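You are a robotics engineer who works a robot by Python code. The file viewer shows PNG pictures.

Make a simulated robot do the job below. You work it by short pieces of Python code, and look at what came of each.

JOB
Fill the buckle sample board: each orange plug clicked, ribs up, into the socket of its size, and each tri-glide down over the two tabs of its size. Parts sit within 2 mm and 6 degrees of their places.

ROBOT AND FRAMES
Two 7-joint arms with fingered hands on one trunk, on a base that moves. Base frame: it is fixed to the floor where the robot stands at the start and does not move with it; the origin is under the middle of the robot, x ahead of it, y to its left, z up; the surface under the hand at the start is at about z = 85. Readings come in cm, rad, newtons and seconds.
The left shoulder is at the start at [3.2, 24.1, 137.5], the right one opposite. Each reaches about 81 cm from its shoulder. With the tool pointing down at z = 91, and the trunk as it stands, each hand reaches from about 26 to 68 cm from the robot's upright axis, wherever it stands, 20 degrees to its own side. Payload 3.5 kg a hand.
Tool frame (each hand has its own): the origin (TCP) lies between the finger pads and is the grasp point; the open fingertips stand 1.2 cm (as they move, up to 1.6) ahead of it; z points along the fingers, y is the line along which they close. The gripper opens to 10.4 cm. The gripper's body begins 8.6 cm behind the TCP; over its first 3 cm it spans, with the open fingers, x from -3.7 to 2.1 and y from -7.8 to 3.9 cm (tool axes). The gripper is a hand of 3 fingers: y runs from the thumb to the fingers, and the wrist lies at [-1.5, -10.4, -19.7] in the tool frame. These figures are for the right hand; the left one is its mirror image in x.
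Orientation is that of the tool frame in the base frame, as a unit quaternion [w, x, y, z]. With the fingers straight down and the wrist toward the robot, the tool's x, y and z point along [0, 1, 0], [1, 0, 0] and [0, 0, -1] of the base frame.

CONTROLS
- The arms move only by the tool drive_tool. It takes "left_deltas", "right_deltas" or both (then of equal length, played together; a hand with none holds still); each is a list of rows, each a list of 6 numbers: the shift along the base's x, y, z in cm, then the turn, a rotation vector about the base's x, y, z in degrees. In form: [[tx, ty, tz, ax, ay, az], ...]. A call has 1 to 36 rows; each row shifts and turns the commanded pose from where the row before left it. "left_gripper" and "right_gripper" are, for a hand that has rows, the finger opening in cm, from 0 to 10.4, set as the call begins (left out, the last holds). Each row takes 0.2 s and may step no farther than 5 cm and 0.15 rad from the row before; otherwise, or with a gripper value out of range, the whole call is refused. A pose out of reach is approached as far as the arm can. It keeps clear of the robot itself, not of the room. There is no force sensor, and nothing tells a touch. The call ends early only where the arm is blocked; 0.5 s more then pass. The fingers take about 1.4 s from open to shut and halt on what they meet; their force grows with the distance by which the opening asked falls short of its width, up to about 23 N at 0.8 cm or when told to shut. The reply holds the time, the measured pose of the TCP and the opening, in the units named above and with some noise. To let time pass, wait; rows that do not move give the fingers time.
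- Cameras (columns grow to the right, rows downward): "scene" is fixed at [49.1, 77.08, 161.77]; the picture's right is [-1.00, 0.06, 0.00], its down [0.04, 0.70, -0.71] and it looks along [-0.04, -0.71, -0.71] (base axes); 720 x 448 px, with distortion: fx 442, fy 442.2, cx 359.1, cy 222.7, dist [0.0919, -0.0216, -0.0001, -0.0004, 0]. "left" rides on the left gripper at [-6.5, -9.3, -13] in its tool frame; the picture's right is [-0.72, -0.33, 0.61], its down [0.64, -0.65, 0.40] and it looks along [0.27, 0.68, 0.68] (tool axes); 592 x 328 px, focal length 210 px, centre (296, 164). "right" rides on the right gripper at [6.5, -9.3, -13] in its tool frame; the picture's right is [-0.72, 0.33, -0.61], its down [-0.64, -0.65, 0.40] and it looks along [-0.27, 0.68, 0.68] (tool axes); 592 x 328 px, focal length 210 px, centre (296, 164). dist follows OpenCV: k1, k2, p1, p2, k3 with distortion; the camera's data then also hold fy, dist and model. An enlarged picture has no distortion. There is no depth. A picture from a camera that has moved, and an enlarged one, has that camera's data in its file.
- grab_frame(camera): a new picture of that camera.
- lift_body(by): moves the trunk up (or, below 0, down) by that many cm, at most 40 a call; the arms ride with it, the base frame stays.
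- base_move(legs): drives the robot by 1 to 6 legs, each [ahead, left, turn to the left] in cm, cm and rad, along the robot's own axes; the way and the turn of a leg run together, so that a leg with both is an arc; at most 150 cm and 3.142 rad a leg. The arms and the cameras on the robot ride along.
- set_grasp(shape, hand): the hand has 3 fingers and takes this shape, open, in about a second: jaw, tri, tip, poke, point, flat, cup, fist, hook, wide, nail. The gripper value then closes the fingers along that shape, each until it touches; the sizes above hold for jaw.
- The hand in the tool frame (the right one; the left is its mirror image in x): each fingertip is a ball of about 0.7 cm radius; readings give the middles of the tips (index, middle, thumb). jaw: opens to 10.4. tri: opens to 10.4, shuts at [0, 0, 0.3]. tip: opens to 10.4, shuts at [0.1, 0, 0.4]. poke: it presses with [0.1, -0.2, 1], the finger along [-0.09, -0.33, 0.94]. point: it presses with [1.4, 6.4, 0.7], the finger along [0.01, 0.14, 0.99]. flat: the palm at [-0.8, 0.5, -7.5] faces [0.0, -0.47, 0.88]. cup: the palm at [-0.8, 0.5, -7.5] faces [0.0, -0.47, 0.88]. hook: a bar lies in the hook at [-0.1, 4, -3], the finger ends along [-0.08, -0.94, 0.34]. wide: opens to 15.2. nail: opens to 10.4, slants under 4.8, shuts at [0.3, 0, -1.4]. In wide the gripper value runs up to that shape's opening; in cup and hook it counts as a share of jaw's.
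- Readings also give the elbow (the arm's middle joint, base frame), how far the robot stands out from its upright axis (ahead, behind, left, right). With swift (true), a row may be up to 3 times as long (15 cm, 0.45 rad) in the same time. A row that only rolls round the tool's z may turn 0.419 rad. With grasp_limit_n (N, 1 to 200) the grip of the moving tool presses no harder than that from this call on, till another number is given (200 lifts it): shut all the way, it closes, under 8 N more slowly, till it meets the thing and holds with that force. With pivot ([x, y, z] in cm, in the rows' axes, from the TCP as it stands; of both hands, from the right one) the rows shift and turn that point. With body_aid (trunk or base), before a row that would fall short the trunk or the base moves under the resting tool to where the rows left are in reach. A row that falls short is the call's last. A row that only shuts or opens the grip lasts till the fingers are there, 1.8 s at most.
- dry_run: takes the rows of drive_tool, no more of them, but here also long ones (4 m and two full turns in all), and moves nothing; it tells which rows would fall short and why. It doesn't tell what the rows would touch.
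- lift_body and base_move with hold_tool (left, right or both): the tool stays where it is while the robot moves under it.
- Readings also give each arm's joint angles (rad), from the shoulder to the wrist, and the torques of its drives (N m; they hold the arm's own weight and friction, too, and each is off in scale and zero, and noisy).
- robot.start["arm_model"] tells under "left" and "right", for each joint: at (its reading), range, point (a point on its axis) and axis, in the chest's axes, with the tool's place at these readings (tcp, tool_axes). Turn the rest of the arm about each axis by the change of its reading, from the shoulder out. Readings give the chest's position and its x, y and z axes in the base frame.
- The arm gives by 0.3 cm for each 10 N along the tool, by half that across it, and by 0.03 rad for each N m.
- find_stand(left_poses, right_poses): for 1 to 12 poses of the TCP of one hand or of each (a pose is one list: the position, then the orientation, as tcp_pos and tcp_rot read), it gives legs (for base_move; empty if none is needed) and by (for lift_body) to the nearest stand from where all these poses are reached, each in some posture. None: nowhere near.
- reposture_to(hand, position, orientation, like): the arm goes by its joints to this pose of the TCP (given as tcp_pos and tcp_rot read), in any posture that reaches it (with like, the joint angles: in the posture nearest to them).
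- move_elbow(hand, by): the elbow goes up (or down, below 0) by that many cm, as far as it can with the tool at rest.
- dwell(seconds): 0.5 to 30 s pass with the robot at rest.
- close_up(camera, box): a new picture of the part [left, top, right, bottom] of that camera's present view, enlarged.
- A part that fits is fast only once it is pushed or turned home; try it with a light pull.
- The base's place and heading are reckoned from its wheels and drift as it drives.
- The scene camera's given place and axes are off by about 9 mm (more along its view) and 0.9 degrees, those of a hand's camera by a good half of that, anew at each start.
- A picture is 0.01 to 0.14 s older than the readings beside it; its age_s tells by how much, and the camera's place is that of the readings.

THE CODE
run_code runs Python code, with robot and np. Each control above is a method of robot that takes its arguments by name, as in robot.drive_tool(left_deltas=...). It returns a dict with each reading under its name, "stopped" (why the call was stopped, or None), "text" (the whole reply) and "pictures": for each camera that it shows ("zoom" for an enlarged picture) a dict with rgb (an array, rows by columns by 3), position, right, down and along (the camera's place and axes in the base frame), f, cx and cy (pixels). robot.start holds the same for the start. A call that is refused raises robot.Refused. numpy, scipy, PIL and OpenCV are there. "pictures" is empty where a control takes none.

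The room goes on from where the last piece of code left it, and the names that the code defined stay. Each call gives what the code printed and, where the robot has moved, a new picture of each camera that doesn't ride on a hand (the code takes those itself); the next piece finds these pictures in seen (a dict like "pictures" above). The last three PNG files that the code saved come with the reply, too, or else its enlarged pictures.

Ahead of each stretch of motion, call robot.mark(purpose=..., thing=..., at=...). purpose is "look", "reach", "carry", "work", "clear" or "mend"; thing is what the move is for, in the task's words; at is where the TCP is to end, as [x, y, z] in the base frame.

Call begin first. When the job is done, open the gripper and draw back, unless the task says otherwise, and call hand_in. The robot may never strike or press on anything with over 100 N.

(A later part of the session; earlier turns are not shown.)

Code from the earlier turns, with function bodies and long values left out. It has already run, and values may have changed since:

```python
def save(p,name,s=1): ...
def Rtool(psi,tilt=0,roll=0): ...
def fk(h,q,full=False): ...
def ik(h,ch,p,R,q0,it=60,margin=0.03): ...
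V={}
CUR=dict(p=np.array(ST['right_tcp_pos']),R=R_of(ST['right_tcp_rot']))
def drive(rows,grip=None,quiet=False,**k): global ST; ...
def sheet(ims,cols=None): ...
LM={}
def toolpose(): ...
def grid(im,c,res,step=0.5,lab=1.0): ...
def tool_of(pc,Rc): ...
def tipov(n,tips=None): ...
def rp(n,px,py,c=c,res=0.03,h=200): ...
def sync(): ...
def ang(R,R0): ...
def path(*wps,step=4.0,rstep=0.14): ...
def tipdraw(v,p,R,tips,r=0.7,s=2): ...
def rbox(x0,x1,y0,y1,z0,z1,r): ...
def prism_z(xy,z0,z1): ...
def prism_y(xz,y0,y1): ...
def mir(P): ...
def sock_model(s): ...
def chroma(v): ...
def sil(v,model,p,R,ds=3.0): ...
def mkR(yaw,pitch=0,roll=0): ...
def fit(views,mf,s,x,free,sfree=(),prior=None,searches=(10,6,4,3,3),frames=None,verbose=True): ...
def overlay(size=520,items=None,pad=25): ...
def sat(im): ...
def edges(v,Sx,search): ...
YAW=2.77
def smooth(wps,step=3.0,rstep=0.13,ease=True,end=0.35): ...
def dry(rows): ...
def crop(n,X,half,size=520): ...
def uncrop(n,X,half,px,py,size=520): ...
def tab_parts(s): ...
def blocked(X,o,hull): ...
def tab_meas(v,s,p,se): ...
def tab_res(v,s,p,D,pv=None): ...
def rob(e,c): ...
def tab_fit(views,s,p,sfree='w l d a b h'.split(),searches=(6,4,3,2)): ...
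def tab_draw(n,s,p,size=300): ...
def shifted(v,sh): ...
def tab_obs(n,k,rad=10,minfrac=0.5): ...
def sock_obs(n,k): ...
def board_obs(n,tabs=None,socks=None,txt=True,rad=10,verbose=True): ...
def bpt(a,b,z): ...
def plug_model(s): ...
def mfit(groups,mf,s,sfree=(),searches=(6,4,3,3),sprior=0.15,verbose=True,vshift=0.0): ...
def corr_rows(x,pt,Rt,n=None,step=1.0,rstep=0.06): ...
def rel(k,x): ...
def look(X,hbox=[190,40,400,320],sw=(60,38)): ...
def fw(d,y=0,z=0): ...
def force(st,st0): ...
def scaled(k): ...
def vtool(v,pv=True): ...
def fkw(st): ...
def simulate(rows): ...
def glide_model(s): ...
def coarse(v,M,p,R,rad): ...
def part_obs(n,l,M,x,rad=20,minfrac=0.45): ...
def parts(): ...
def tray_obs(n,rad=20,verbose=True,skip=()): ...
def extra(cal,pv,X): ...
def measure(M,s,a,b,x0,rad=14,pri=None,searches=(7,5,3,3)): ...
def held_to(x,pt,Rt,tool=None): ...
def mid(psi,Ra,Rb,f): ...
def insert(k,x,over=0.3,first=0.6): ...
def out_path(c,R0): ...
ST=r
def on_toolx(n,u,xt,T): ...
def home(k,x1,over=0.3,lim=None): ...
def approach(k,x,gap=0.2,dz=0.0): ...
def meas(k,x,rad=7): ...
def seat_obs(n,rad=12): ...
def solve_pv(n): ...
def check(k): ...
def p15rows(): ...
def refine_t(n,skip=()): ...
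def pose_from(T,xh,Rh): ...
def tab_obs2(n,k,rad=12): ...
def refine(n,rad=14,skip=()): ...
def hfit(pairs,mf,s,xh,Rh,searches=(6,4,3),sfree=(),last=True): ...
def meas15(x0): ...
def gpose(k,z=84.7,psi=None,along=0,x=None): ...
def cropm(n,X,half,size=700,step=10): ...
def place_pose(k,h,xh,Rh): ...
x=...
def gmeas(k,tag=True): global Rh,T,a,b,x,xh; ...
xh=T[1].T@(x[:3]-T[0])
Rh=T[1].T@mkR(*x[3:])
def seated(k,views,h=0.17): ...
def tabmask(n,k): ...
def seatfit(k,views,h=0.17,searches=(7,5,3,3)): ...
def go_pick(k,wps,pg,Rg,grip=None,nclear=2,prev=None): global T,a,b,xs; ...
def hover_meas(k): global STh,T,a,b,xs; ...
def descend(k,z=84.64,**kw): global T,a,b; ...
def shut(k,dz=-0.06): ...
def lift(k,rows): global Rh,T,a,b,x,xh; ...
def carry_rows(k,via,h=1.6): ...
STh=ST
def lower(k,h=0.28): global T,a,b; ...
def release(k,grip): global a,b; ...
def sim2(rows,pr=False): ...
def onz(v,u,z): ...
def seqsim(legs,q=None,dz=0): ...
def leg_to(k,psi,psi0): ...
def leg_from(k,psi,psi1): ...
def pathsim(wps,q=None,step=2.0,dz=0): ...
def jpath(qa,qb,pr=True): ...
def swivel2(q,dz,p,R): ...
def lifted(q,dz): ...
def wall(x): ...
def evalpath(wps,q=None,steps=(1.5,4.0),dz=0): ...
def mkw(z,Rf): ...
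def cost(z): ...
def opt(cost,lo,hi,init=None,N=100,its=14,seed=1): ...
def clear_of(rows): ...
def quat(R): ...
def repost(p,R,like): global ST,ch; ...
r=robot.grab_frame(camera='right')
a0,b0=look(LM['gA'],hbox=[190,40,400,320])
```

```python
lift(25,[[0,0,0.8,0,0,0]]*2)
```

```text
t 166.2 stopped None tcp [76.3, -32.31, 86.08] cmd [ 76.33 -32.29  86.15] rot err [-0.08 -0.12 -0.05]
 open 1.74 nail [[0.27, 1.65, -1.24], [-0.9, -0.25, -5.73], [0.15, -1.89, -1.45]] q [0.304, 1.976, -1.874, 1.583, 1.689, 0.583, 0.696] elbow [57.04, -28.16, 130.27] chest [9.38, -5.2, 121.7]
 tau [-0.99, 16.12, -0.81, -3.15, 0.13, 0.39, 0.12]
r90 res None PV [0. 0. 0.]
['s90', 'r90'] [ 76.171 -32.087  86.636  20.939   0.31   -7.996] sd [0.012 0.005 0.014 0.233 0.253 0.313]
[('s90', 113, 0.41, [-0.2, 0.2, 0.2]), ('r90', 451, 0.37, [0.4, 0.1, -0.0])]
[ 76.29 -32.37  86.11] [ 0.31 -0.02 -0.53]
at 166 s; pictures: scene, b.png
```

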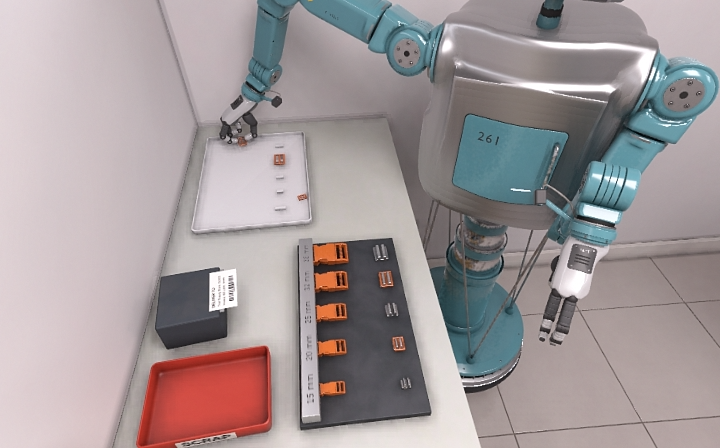

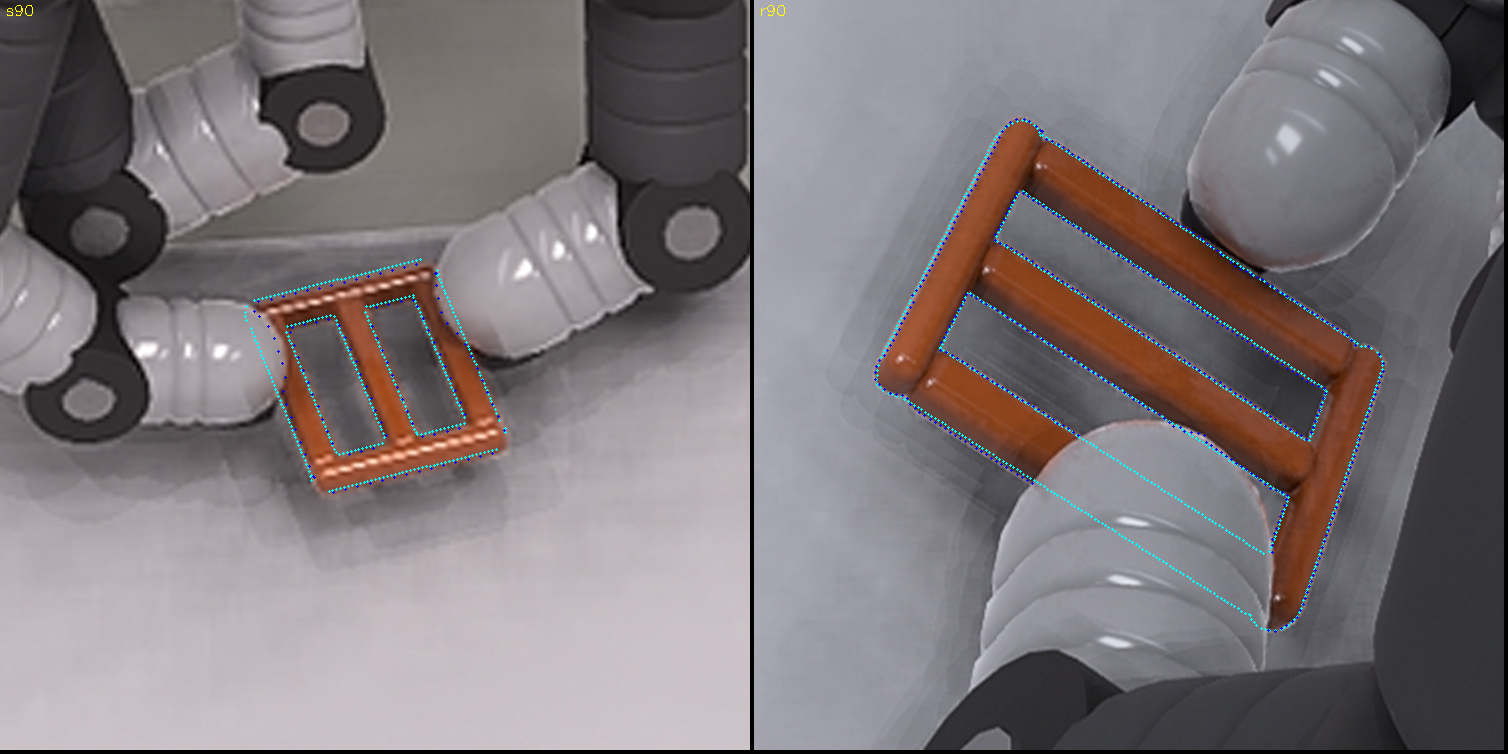

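```python
ch=(np.array(ST['chest position']),np.array(ST['chest axes']).T)
rows,ok=carry_rows(25,[([73,-18,91],0.05,3.8),([66,0,91.3],0.3,4.5),([54,16,91.5],0.7,4.5)]);sim2(rows,True)
```

```text
[39.33 27.69 88.04] [ 8.23  0.06 -1.7 ]
22 rows: every row is in reach
sim elbow end [ 57.5    1.72 126.99] min y -28.1 min z 126.9 q [-1.12  2.54  0.27  2.18  2.83  0.99  0.48] False
[ 76.1 -32.1  87.5] [ 56.5 -28.1 131.7] [ 66.7 -37.  107.2] [ 0.3   2.02 -1.86  1.62  1.67  0.57  0.71] True
[ 75.8 -30.9  88.8] [ 56.  -28.  133.2] [ 66.4 -35.9 108.5] [ 0.29  2.07 -1.82  1.68  1.69  0.54  0.68] True
[ 75.  -27.3  89.4] [ 55.3 -27.7 134.7] [ 65.6 -32.3 109.1] [ 0.29  2.13 -1.72  1.81  1.86  0.46  0.49] True
[ 74.2 -23.7  90. ] [ 55.3 -26.5 135.9] [ 64.8 -28.7 109.7] [ 0.23  2.17 -1.6   1.92  2.09  0.43  0.29] True
[ 73.5 -20.2  90.6] [ 55.7 -24.3 137. ] [ 64.  -25.1 110.3] [ 0.11  2.2  -1.45  2.02  2.31  0.45  0.15] True
[ 72.4 -16.3  91. ] [ 56.2 -21.5 137.9] [ 62.9 -21.3 110.7] [-0.03  2.25 -1.29  2.11  2.52  0.5   0.05] True
[ 70.8 -12.2  91.1] [ 56.7 -18.4 138.3] [ 61.2 -17.2 110.7] [-0.17  2.29 -1.11  2.21  2.73  0.58 -0.03] True
[69.2 -8.1 91.2] [ 56.9 -12.5 138.6] [ 59.6 -13.  110.8] [-0.39  2.4  -0.91  2.28  2.83  0.67  0.08] True
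[67.5 -4.  91.2] [ 56.1  -6.7 138.4] [ 58.4  -9.8 110.7] [-0.57  2.54 -0.77  2.31  2.83  0.72  0.29] False
[65.9  0.1 91.3] [ 56.   -6.4 138.4] [ 57.9  -7.9 110.5] [-0.57  2.54 -0.69  2.31  2.83  0.72  0.32] False
[63.3  3.7 91.3] [ 56.1  -6.  138.2] [ 56.5  -6.5 110.2] [-0.58  2.54 -0.62  2.34  2.83  0.74  0.35] False
[60.6  7.2 91.4] [ 56.1  -5.5 137.8] [ 55.3  -4.9 109.8] [-0.6   2.54 -0.54  2.36  2.83  0.76  0.39] False
[58.  10.7 91.4] [ 56.3  -4.8 137.3] [ 54.4  -3.1 109.4] [-0.63  2.54 -0.45  2.36  2.83  0.76  0.44] False
[55.3 14.3 91.5] [ 56.4  -4.  136.6] [ 53.7  -1.1 108.9] [-0.67  2.54 -0.35  2.34  2.83  0.75  0.49] False
[52.4 17.3 91.4] [ 56.6  -3.2 135.7] [ 52.7   0.6 108.3] [-0.72  2.54 -0.25  2.33  2.83  0.74  0.53] False
[49.2 20.  91.2] [ 56.8  -2.2 134.6] [ 51.4   2.1 107.5] [-0.77  2.54 -0.15  2.31  2.83  0.76  0.57] False
[46.  22.6 91. ] [ 57.   -1.2 133.2] [ 50.2   3.8 106.5] [-0.84  2.54 -0.05  2.29  2.83  0.76  0.59] False
[42.9 25.2 90.9] [ 57.2  -0.1 131.5] [ 48.9   5.5 105.4] [-0.92  2.54  0.06  2.25  2.83  0.77  0.61] False
[40.8 26.7 90. ] [ 57.4   0.8 129.3] [ 47.5   6.3 103.7] [-1.02  2.54  0.15  2.22  2.83  0.82  0.6 ] False
[39.3 27.7 89. ] [ 57.6   1.6 126.9] [ 46.1   6.8 101.9] [-1.12  2.54  0.23  2.2   2.83  0.9   0.55] False
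[39.3 27.7 88. ] [ 57.5   1.7 127. ] [ 45.8   7.9 102.3] [-1.12  2.54  0.27  2.18  2.83  0.99  0.48] False
21 elbow end [ 57.5   1.7 127. ] min y -28.1 max x 57.6 [-1.12  2.54  0.27  2.18  2.83  0.99  0.48] False
at 166 s; pictures: scene
```

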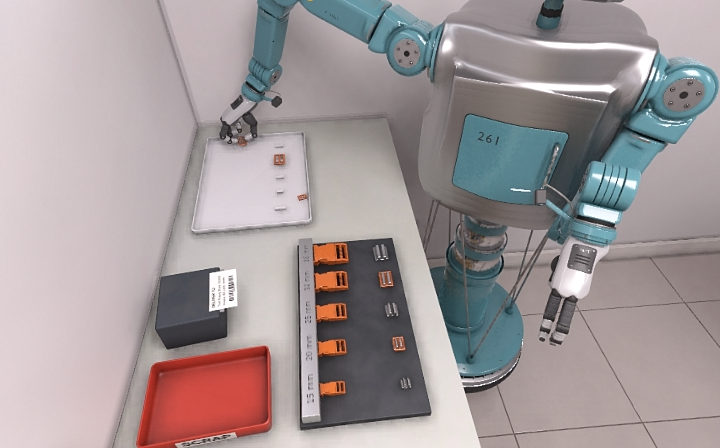

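```python
qn=np.array(ST['right_joint angles']);Rc_=CUR['R'].copy()
pa=np.array([76,-31,90.0]);qa,ok=ik('right',ch,pa,Rc_,qn)
out=[]
for x_ in (70,74,78):
  for y_ in (-12,-6,0):
    for z_ in (91,94):
      for ps in (15,30,45):
        for seed in ([1.1,2.0,-1.6,2.0,0.7,-0.45,1.3],[0.7,1.95,-1.3,2.0,0.5,-0.5,1.6],[1.4,1.9,-1.85,2.0,0.7,-0.7,1.2]):
            qb,ok=ik('right',ch,[x_,y_,z_],Rtool(ps),seed)
            if not ok or qb[5]>-0.3: continue
            Pq=[fk('right',qa+(qb-qa)*f,True) for f in np.linspace(0,1,11)];zs=min((ch[1]@p[0]+ch[0])[2] for p in Pq);E=np.array([ch[1]@p[2][3]+ch[0] for p in Pq]);tl=max(np.degrees(np.arccos(-(ch[1]@p[1])[2,2])) for p in Pq)
            out.append((round(zs,1),round((E[:,1]-wall(E[:,0])).min(),1),round(tl,1),x_,y_,z_,ps,qb.round(2),E[-1].round(0)))
for o in sorted([o for o in out if o[1]>10],key=lambda o:o[2])[:14]: print(*o)
```

```text
87.3 10.8 4.1 78 -6 94 45 [ 1.19  1.97 -1.54  1.81  1.45 -0.48  0.32] [ 55. -33. 126.]
86.3 11.6 4.5 78 -6 91 45 [ 1.16  1.92 -1.61  1.77  1.38 -0.39  0.39] [ 56. -32. 125.]
86.7 14.9 6.1 78 0 94 45 [ 0.73  1.86 -1.12  1.79  1.31 -0.45  0.61] [ 58. -29. 127.]
85.5 14.8 7.0 78 0 91 45 [ 0.78  1.8  -1.22  1.76  1.2  -0.42  0.68] [ 58. -28. 125.]
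85.3 12.4 7.7 78 0 94 45 [ 1.32  1.82 -1.55  1.79  1.27 -0.62  0.51] [ 57. -30. 123.]
84.3 12.7 8.1 78 0 91 45 [ 1.31  1.79 -1.64  1.76  1.2  -0.54  0.58] [ 58. -30. 123.]
87.1 12.5 9.3 78 -6 94 30 [ 0.88  1.98 -1.33  1.9   1.04 -0.5   1.04] [ 55. -31. 129.]
88.1 15.9 9.5 78 -6 94 30 [ 0.46  2.05 -1.11  1.9   0.91 -0.33  1.32] [ 56. -28. 133.]
86.2 10.3 9.5 78 -6 94 30 [ 1.36  1.96 -1.63  1.9   1.06 -0.68  0.86] [ 55. -34. 124.]
87.7 16.0 9.9 74 0 94 45 [ 0.37  2.01 -0.95  1.97  0.95 -0.32  1.13] [ 57. -27. 132.]
86.3 13.9 10.2 74 0 94 45 [ 0.83  1.91 -1.22  1.97  1.08 -0.49  0.86] [ 57. -30. 128.]
85.1 10.9 10.3 78 -6 91 30 [ 1.37  1.92 -1.73  1.86  0.96 -0.61  0.95] [ 55. -33. 123.]
85.7 12.8 10.5 78 -6 91 30 [ 0.95  1.92 -1.45  1.86  0.92 -0.48  1.12] [ 56. -31. 127.]
86.5 16.0 10.8 78 0 94 30 [ 0.46  1.89 -0.91  1.87  0.99 -0.56  1.22] [ 58. -27. 129.]
at 166 s; pictures: none, as the robot has not moved
```

```python
pa=np.array([76,-30.5,92.0]);rows=smooth([(CUR['p']+[0,0,1.6],Rc_,1.6),(pa,Rc_,2.5)])
if clear_of(rows)>12 and dry(rows):
    drive(rows,quiet=True);qa=np.array(ST['right_joint angles']);ch=(np.array(ST['chest position']),np.array(ST['chest axes']).T);print(qa,ST['right_elbow'])
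    pb=[77,-6,94];Rb=Rtool(32);qb,ok=ik('right',ch,pb,Rb,[0.88,1.98,-1.33,1.9,1.04,-0.5,1.04]);print(qb,ok);P=jpath(qa,qb)
    if ok and P[:,2].min()>87.8:
        repost(pb,Rb,qb)
        ph,Rp=place_pose(25,1.6,xh,Rh);R0=CUR['R']
        rows=smooth([([67,3,92.5],mid(0,R0,Rp,0.3),4.5),([54,16,91.5],mid(0,R0,Rp,0.7),4.5),(ph+[3,-2,2.8],mid(0,R0,Rp,0.97),4.2),(ph+[0,0,1.2],Rp,2.5),(ph,Rp,1.0)])
        ok=dry(rows+[[0,0,-1.4,0,0,0]]);c=clear_of(rows)
        if ok and c>9: drive(rows);gmeas(25)
```

```text
[(np.float64(15.6), 0, [55.0, -27.0, 136.0]), (np.float64(15.7), 0, [55.0, -27.0, 136.0])]
3 rows: every row is in reach
[ 0.26  2.17 -1.77  1.74  1.61  0.51  0.76] [54.97, -27.26, 135.8]
[ 0.88  2.   -1.35  1.93  1.03 -0.48  1.03] True
[ 75.9 -30.2  92.1] z [ 0.  0. -1.] psi 19 elbow [ 54.8 -27.3 136. ] wrist [ 66.5 -35.2 111.8]
[ 75.  -26.9  90.3] z [-0.06  0.03 -1.  ] psi 21 elbow [ 54.7 -28.2 135.2] wrist [ 67.  -32.5 110.4]
[ 74.4 -23.5  89.1] z [-0.11  0.04 -0.99] psi 23 elbow [ 54.7 -29.  134.4] wrist [ 67.6 -29.7 109.5]
[ 74.1 -20.2  88.5] z [-0.14  0.04 -0.99] psi 25 elbow [ 54.7 -29.7 133.5] wrist [ 68.1 -26.8 109.1]
[ 74.  -17.   88.5] z [-0.15  0.03 -0.99] psi 27 elbow [ 54.7 -30.3 132.6] wrist [ 68.5 -23.8 109.1]
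[ 74.3 -14.   89.1] z [-0.14  0.02 -0.99] psi 29 elbow [ 54.8 -30.8 131.7] wrist [ 68.8 -20.8 109.6]
[ 74.9 -11.1  90.1] z [-0.11  0.01 -0.99] psi 31 elbow [ 54.9 -31.1 130.9] wrist [ 69.  -18.  110.6]
[75.8 -8.5 91.8] z [-0.07  0.   -1.  ] psi 32 elbow [ 55.  -31.4 130. ] wrist [ 69.  -15.3 112. ]
[77. -6. 94.] z [-0.  0. -1.] psi 32 elbow [ 55.1 -31.6 129.2] wrist [ 68.9 -12.8 113.7]
Traceback (most recent call last):
  File "code159", line 6, in <module>
    repost(pb,Rb,qb)
    ~~~~~~^^^^^^^^^^
  File "code150", line 5, in repost
    r=robot.reposture_to(hand='right',position=[float(a) for a in p],orientation=quat(R),like=[float(a) for a in like]);ST=r;CUR['p'],CUR['R']=np.array(p,float),R.copy()
Refused: it found no way there; nothing moved
at 167 s; pictures: scene
```

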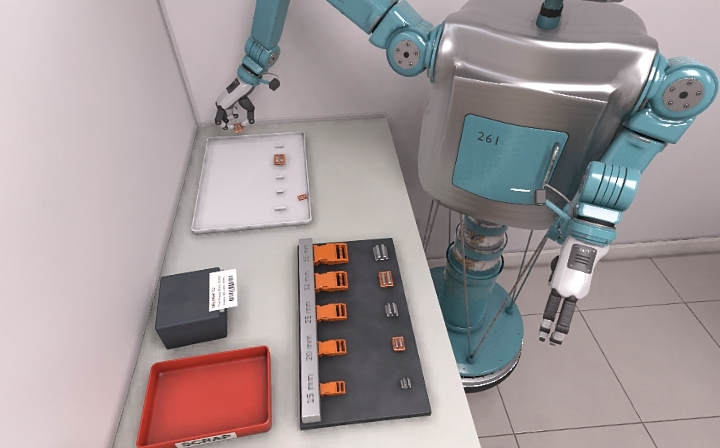

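```python
out=[]
for x_ in (74,76,78):
  for y_ in (-14,-10,-6):
    for z_ in (95,98):
      for ps in (25,35,45):
        for seed in ([1.0,2.1,-1.6,1.9,1.2,-0.25,0.7],[0.6,2.1,-1.3,1.9,1.0,-0.3,1.1]):
            qb,ok=ik('right',ch,[x_,y_,z_],Rtool(ps),seed)
            if not ok or qb[5]>-0.2: continue
            Pq=[fk('right',qa+(qb-qa)*f,True) for f in np.linspace(0,1,11)];zs=min((ch[1]@p[0]+ch[0])[2] for p in Pq);E=np.array([ch[1]@p[2][3]+ch[0] for p in Pq]);tl=max(np.degrees(np.arccos(min(1,-(ch[1]@p[1])[2,2]))) for p in Pq)
            out.append((round(zs,1),round((E[:,1]-wall(E[:,0])).min(),1),round(tl,1),x_,y_,z_,ps,qb.round(2),E[-1].round(0)))
out=sorted([o for o in out if o[1]>11.5],key=lambda o:-o[0]+0.15*o[2])
for o in out[:12]: print(*o)
```

```text
91.6 16.6 4.3 78 -6 98 35 [ 0.39  2.17 -1.05  1.9   1.33 -0.22  0.91] [ 55. -27. 136.]
91.0 12.7 1.1 78 -6 98 45 [ 0.75  2.08 -1.2   1.83  1.72 -0.36  0.23] [ 54. -31. 132.]
91.8 12.4 6.5 76 -14 98 25 [ 0.65  2.28 -1.35  2.01  1.06 -0.24  1.18] [ 51. -32. 137.]
90.9 11.8 1.5 78 -10 95 45 [ 0.8   2.09 -1.39  1.8   1.91 -0.25 -0.03] [ 54. -32. 131.]
91.0 12.4 2.7 76 -6 98 45 [ 0.74  2.12 -1.22  1.93  1.59 -0.33  0.38] [ 54. -32. 133.]
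91.6 13.3 6.9 74 -10 98 35 [ 0.6   2.27 -1.27  2.07  1.07 -0.2   1.08] [ 51. -31. 137.]
91.3 13.8 6.6 78 -10 98 25 [ 0.59  2.19 -1.2   1.95  1.14 -0.34  1.14] [ 53. -30. 136.]
91.2 14.9 6.7 76 -6 98 35 [ 0.52  2.17 -1.11  1.99  1.17 -0.3   1.03] [ 54. -29. 136.]
90.8 12.4 6.7 78 -14 95 25 [ 0.68  2.17 -1.4   1.91  1.   -0.24  1.19] [ 53. -32. 134.]
91.0 12.5 8.4 76 -10 98 25 [ 0.68  2.21 -1.25  2.03  1.05 -0.4   1.21] [ 52. -32. 135.]
90.0 13.1 2.0 78 -6 95 45 [ 0.75  2.02 -1.27  1.82  1.6  -0.31  0.32] [ 55. -31. 131.]
90.6 13.3 7.0 76 -10 95 35 [ 0.62  2.15 -1.32  1.96  1.01 -0.2   1.09] [ 54. -31. 134.]
at 167 s; pictures: none, as the robot has not moved
```

```python
done=False
for pb,ps,seed in (([78,-10,95],45,[0.8,2.09,-1.39,1.8,1.91,-0.25,-0.03]),([78,-6,98],45,[0.75,2.08,-1.2,1.83,1.72,-0.36,0.23]),([78,-14,95],25,[0.68,2.17,-1.4,1.91,1.,-0.24,1.19])):
    Rb=Rtool(ps);qb,ok=ik('right',ch,pb,Rb,seed)
    try: repost(pb,Rb,qb);done=True;break
    except robot.Refused as e: print(pb,e)
if done:
    ph,Rp=place_pose(25,1.6,xh,Rh);R0=CUR['R']
    rows=smooth([([70,2,93],mid(0,R0,Rp,0.3),4.5),([54,16,91.5],mid(0,R0,Rp,0.7),4.5),(ph+[3,-2,2.8],mid(0,R0,Rp,0.97),4.2),(ph+[0,0,1.2],Rp,2.5),(ph,Rp,1.0)])
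    ok=dry(rows+[[0,0,-1.4,0,0,0]]);c=clear_of(rows)
    if ok and c>9: drive(rows);gmeas(25)
```

```text
t 169.1 stopped None tcp [77.91, -9.97, 95.07] cmd [ 78. -10.  95.] rot err [0.15 0.06 0.33]
 open 1.74 nail [[0.27, 1.65, -1.24], [-0.9, -0.25, -5.73], [0.15, -1.89, -1.45]] q [0.822, 2.086, -1.391, 1.803, 1.909, -0.267, -0.033] elbow [53.9, -32.75, 131.36] chest [9.39, -5.21, 121.63]
 tau [2.08, 11.2, 4.36, -2.27, 0.15, 0.48, 0.05]
16 rows: every row is in reach
[(np.float64(12.6), 47, [57.0, 2.0, 126.0]), (np.float64(24.4), 12, [57.0, 2.0, 126.0])]
t 172.6 stopped None tcp [39.22, 27.93, 87.89] cmd [39.33 27.69 88.04] rot err [-0.28  0.14 -0.03]
 open 1.73 nail [[0.27, 1.65, -1.24], [-0.9, -0.25, -5.73], [0.15, -1.89, -1.45]] q [1.335, 0.382, -1.634, 1.838, 0.74, -1.958, 2.571] elbow [51.51, 6.8, 110.95] chest [9.38, -5.19, 121.64]
 tau [13.0, 1.29, 4.87, 1.69, -0.53, -0.37, 0.07]
r91 PV [0.1  0.05 0.  ] {'x15b': [0.4, 0.1], 'x20a': [0.3, 0.1], 'x20b': [0.0, 0.0], 'x25a': [-0.4, -0.3], 'x25b': [-0.6, -0.5], 'l2': [-0.7, -0.1], 'q25': [0.7, -0.1], 'q20': [0.1, -0.1], 'q15': [0.3, 0.0]}
['s91', 'r91'] [39.292 28.106 88.438  2.642  0.089 -1.493] sd [0.007 0.005 0.01  0.158 0.241 0.224]
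[('s91', 198, 0.1, [-0.1, 0.0, 0.1]), ('r91', 450, 0.24, [0.4, 0.0, 0.0])]
tool [39.34 27.86 87.89] seat [ 0.32 -0.04 -0.51] REL [-0.01  0.18  1.43] [-0.13  0.09 -1.49]
at 173 s; pictures: scene, b.png, c.png
```

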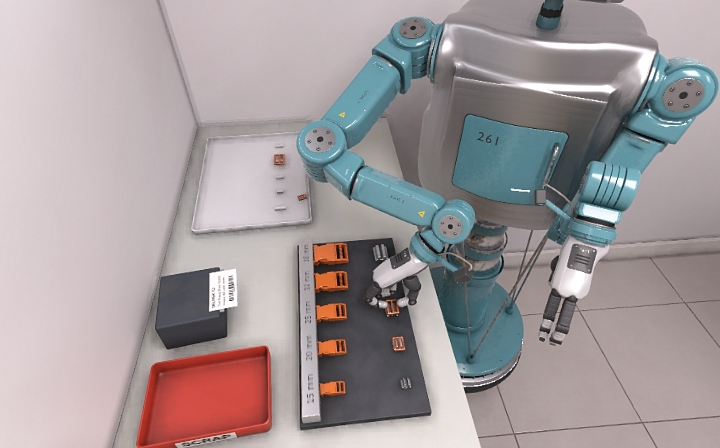

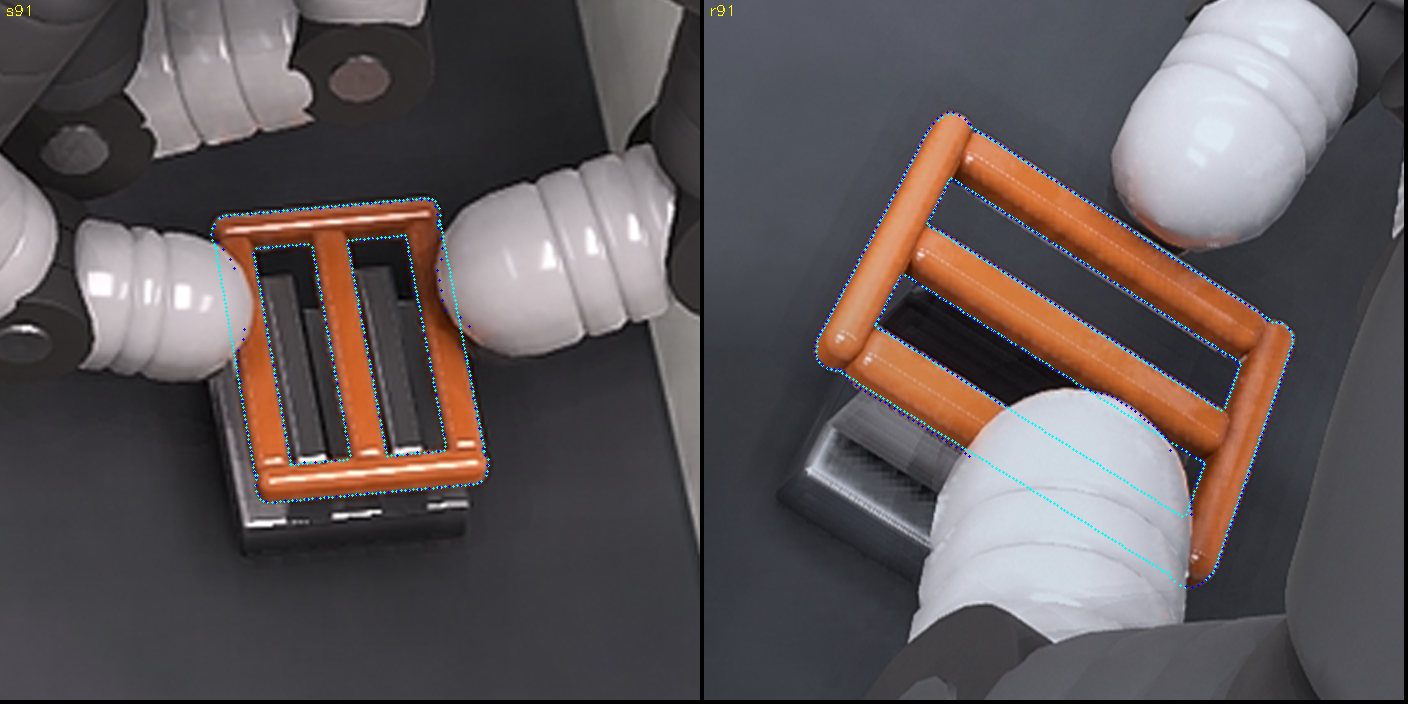

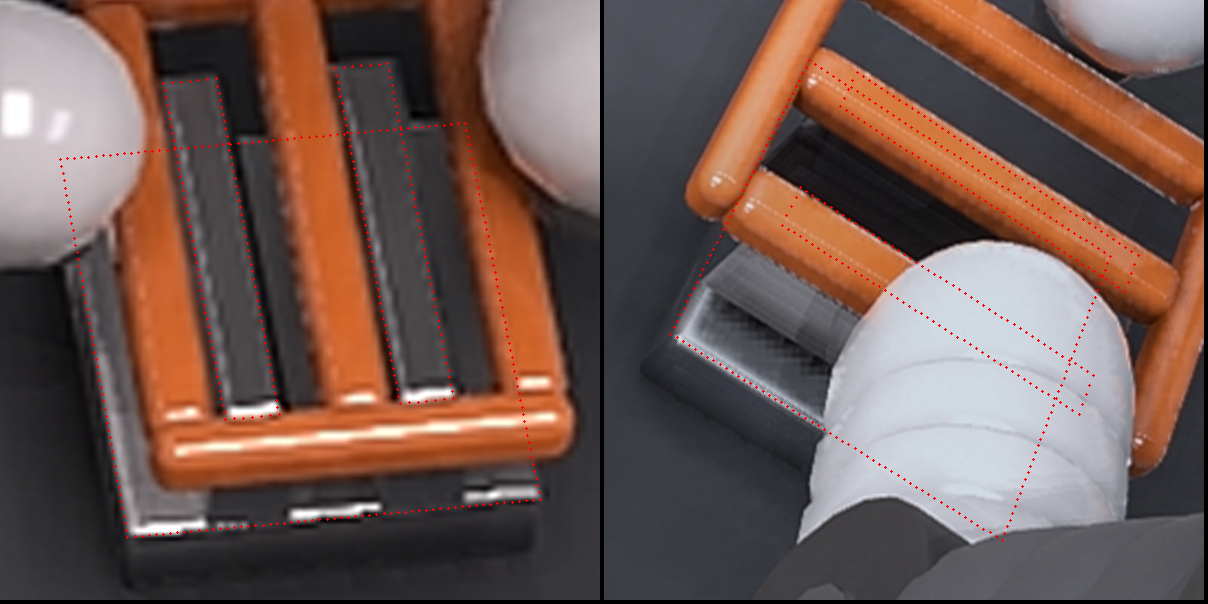

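```python
rows=corr_rows(x,LM['t25']+[0,0.02,1.17],mkR(YAW),n=1);print(rows)
drive(rows);STh=ST;gmeas(25)
```

```text
[[0.01845567833278494, -0.14858585333718466, -0.2708461429177049, 1.4960406091276082, -0.018619428639104294, 0.1269193194061829]]
t 173.2 stopped None tcp [39.34, 27.73, 87.58] cmd [39.35 27.54 87.77] rot err [0.09 0.09 0.  ]
 open 1.73 nail [[0.29, 1.49, -1.4], [-0.9, -0.25, -5.73], [0.34, -1.76, -1.45]] q [1.323, 0.396, -1.642, 1.864, 0.707, -1.95, 2.597] elbow [51.76, 6.83, 110.52] chest [9.39, -5.2, 121.64]
 tau [13.05, 1.15, 4.7, 1.78, -0.53, -0.38, 0.13]
r92 PV [-0.06  0.05  0.06] {'x15a': [-0.3, -0.2], 'x15b': [-0.1, -0.0], 'x20a': [0.1, 0.2], 'x20b': [0.1, 0.1], 'x25a': [-0.1, -0.1], 'x25b': [0.0, -0.1], 'l2': [0.3, -0.2], 'q25': [1.2, 0.4], 'q20': [-0.5, 0.1], 'q15': [-0.6, -0.1]}
['s92', 'r92'] [39.344 28.006 88.216 -1.028 -0.979  0.666] sd [0.007 0.004 0.01  0.161 0.241 0.229]
[('s92', 195, 0.15, [-0.1, 0.2, 0.1]), ('r92', 452, 0.27, [0.3, 0.1, -0.0])]
tool [39.44 27.72 87.59] seat [ 0.39 -0.09 -0.57] REL [0.04 0.08 1.21] [-3.8  -0.98  0.67]
at 173 s; pictures: scene, b.png, c.png
```

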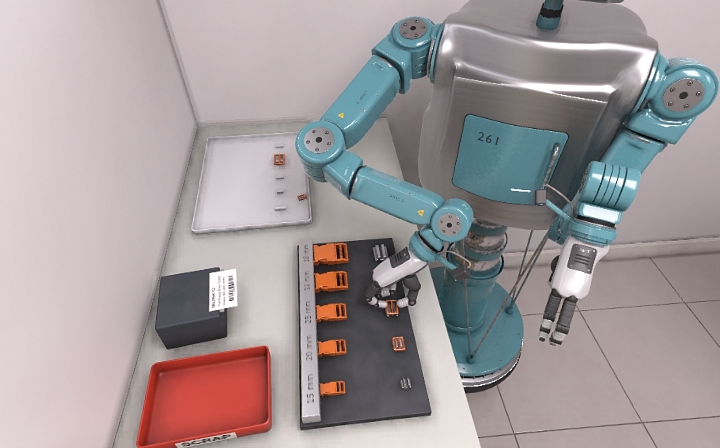

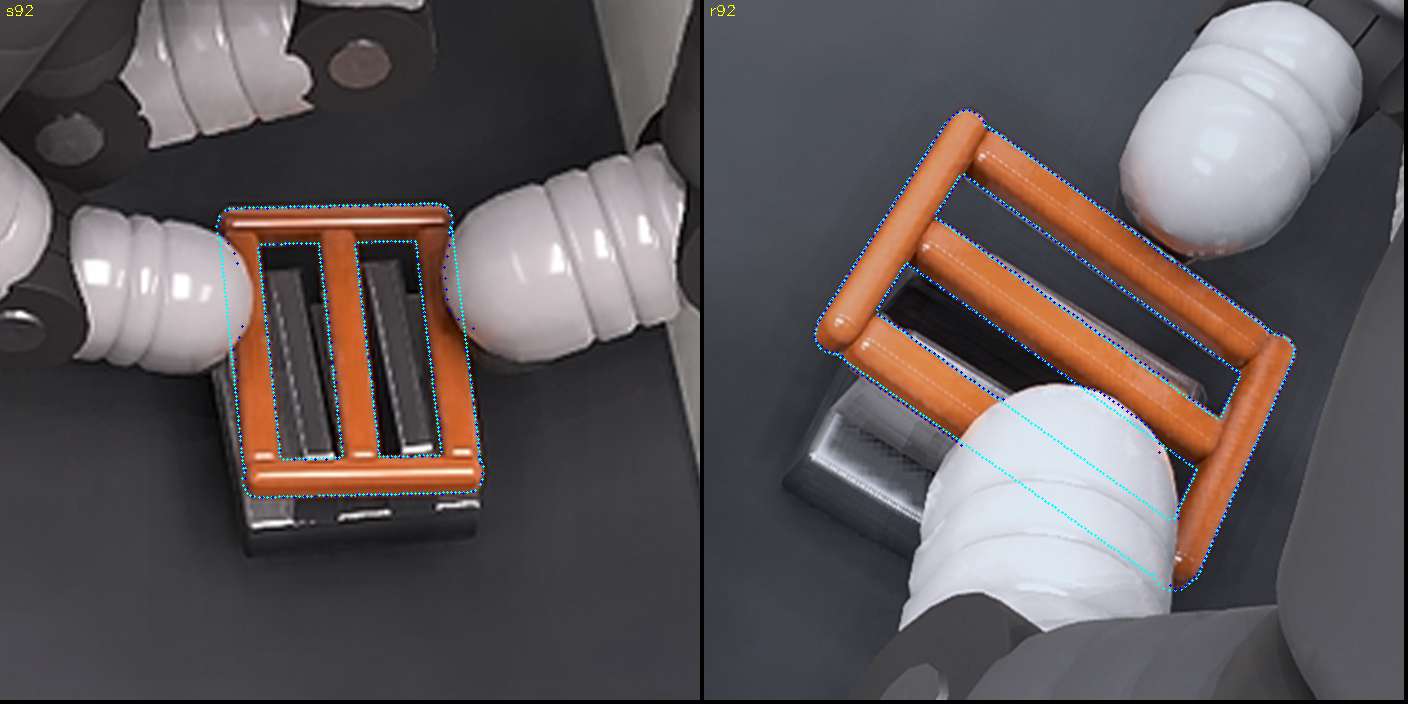

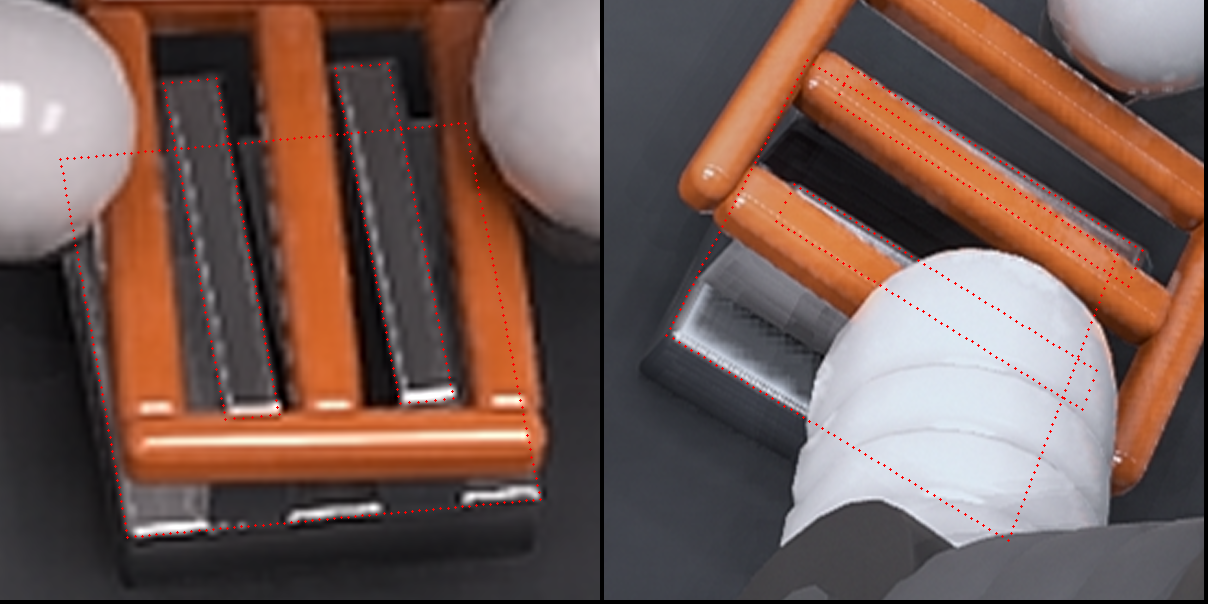

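```python
rows=corr_rows(x,LM['t25']+[0,0.0,1.1],mkR(YAW),n=2);print(rows)
drive(rows);STh=ST;gmeas(25)
```

```text
[[-0.011394402269381487, -0.040353098003972576, -0.054935651574893996, -0.34045067579783994, 0.4844860168891209, 1.8961214162691071], [-0.011394402269381487, -0.040353098003972576, -0.054935651574893996, -0.34045067579783994, 0.4844860168891209, 1.8961214162691071]]
t 173.9 stopped None tcp [39.34, 27.54, 87.68] cmd [39.33 27.46 87.66] rot err [-0.21 -0.08 -0.06]
 open 1.73 nail [[0.29, 1.49, -1.4], [-0.9, -0.25, -5.73], [0.34, -1.76, -1.45]] q [1.332, 0.424, -1.648, 1.89, 0.707, -1.909, 2.538] elbow [52.33, 6.34, 110.92] chest [9.39, -5.18, 121.64]
 tau [13.63, 1.23, 4.71, 1.83, -0.45, -0.33, 0.04]
r93 PV [ 0.08  0.03 -0.02] {'x15a': [0.3, -0.5], 'x15b': [0.5, -0.0], 'x20a': [0.3, 0.1], 'x20b': [0.1, 0.1], 'x25a': [-0.6, -0.2], 'x25b': [-0.6, -0.2], 'l2': [-0.5, 0.3], 'l0': [-0.2, 0.5], 'q25': [0.4, -0.0], 'q20': [-0.2, -0.1], 'q15': [0.4, -0.3]}
['s93', 'r93'] [39.35  27.851 88.15   2.404 -0.375 -0.47 ] sd [0.007 0.004 0.01  0.158 0.24  0.234]
[('s93', 196, 0.15, [-0.1, 0.1, 0.1]), ('r93', 449, 0.23, [0.4, 0.1, -0.0])]
tool [39.42 27.57 87.58] seat [ 0.37 -0.05 -0.52] REL [ 0.04 -0.07  1.15] [-0.37 -0.37 -0.47]
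at 174 s; pictures: scene, b.png, c.png
```

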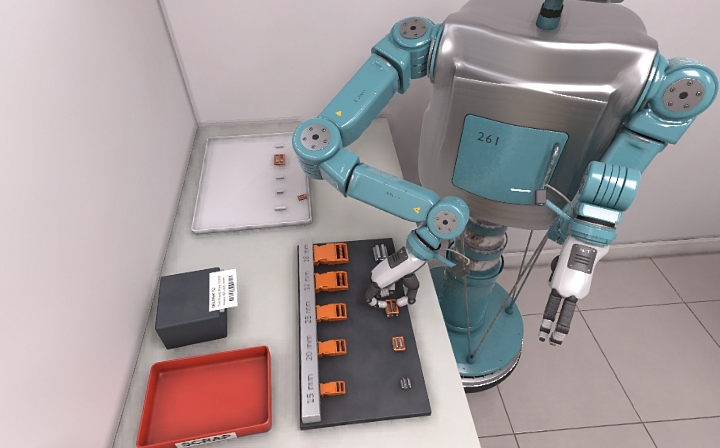

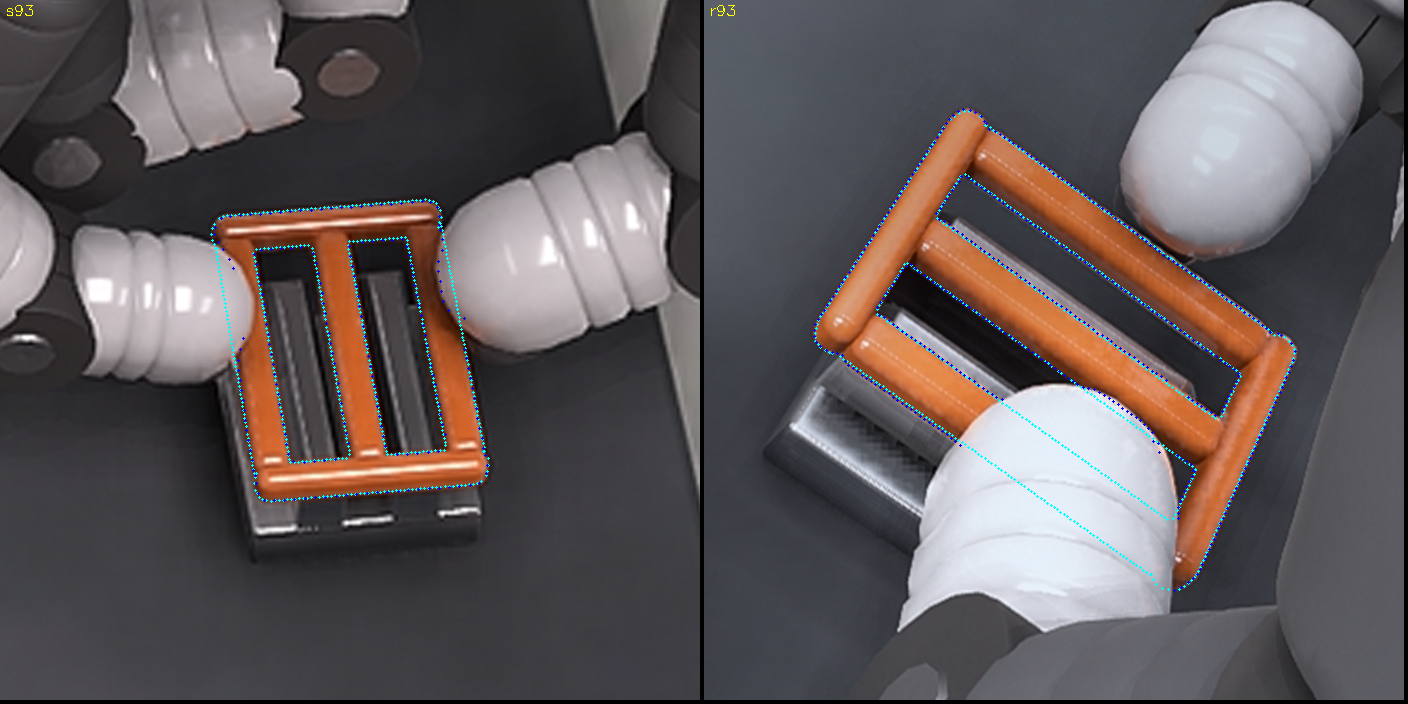

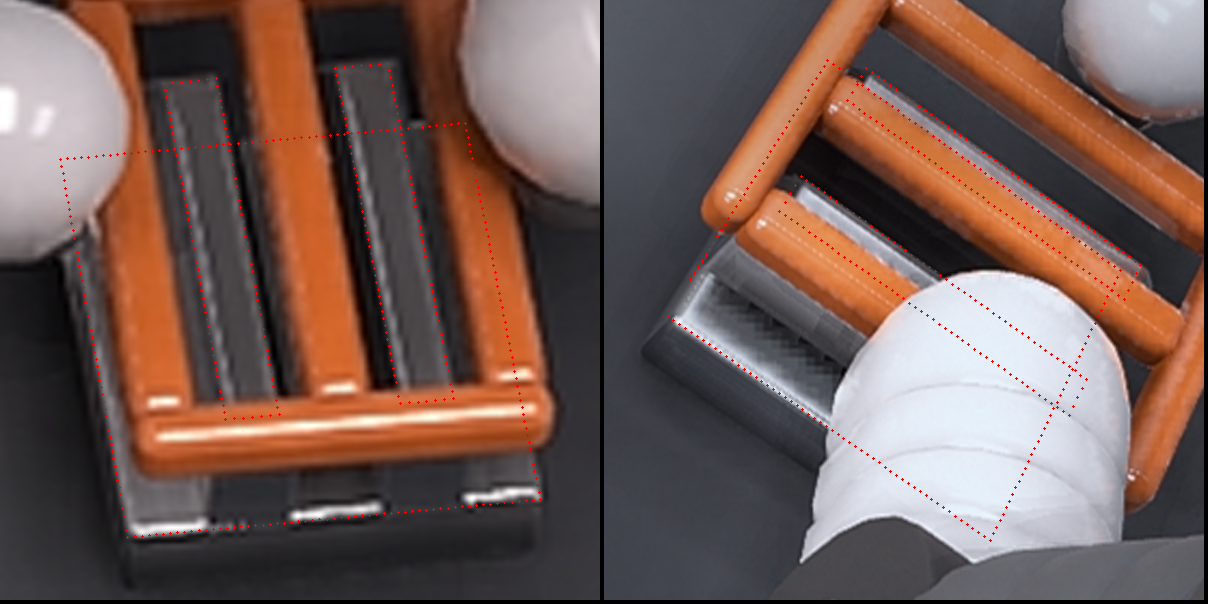

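```python
lower(25)
```

```text
t 175.0 stopped None tcp [39.34, 27.61, 86.7] cmd [39.29 27.53 86.79] rot err [-0.13 -0.04  0.14]
 open 1.73 nail [[0.29, 1.49, -1.4], [-0.9, -0.25, -5.73], [0.34, -1.76, -1.45]] q [1.318, 0.424, -1.66, 1.878, 0.686, -1.89, 2.532] elbow [52.02, 6.24, 110.83] chest [9.38, -5.18, 121.64]
 tau [13.14, 0.48, 4.66, 1.6, -0.48, -0.37, 0.1]
[-0.03  0.14 -0.35]
r94 PV [ 0.04  0.03 -0.03] {'x15b': [0.2, 0.4], 'x20a': [0.2, 0.3], 'x20b': [-0.0, 0.1], 'x25a': [-0.3, -0.4], 'x25b': [-0.2, -0.5], 'l2': [-0.0, 0.2], 'q25': [0.8, -0.5], 'q20': [-0.6, -0.4], 'q15': [-0.1, 0.1]}
by tool [ 0.05 -0.06  0.22]
['s94', 'r94'] [39.346 27.863 87.234  2.974 -1.051 -0.538] sd [0.009 0.005 0.013 0.236 0.568 0.462]
[('s94', 95, 0.2, [-0.1, 0.1, 0.1]), ('r94', 143, 0.14, [0.2, 0.1, 0.0])]
REL [ 0.03 -0.06  0.23] [ 0.2  -1.05 -0.54]
at 175 s; pictures: scene, b.png
```

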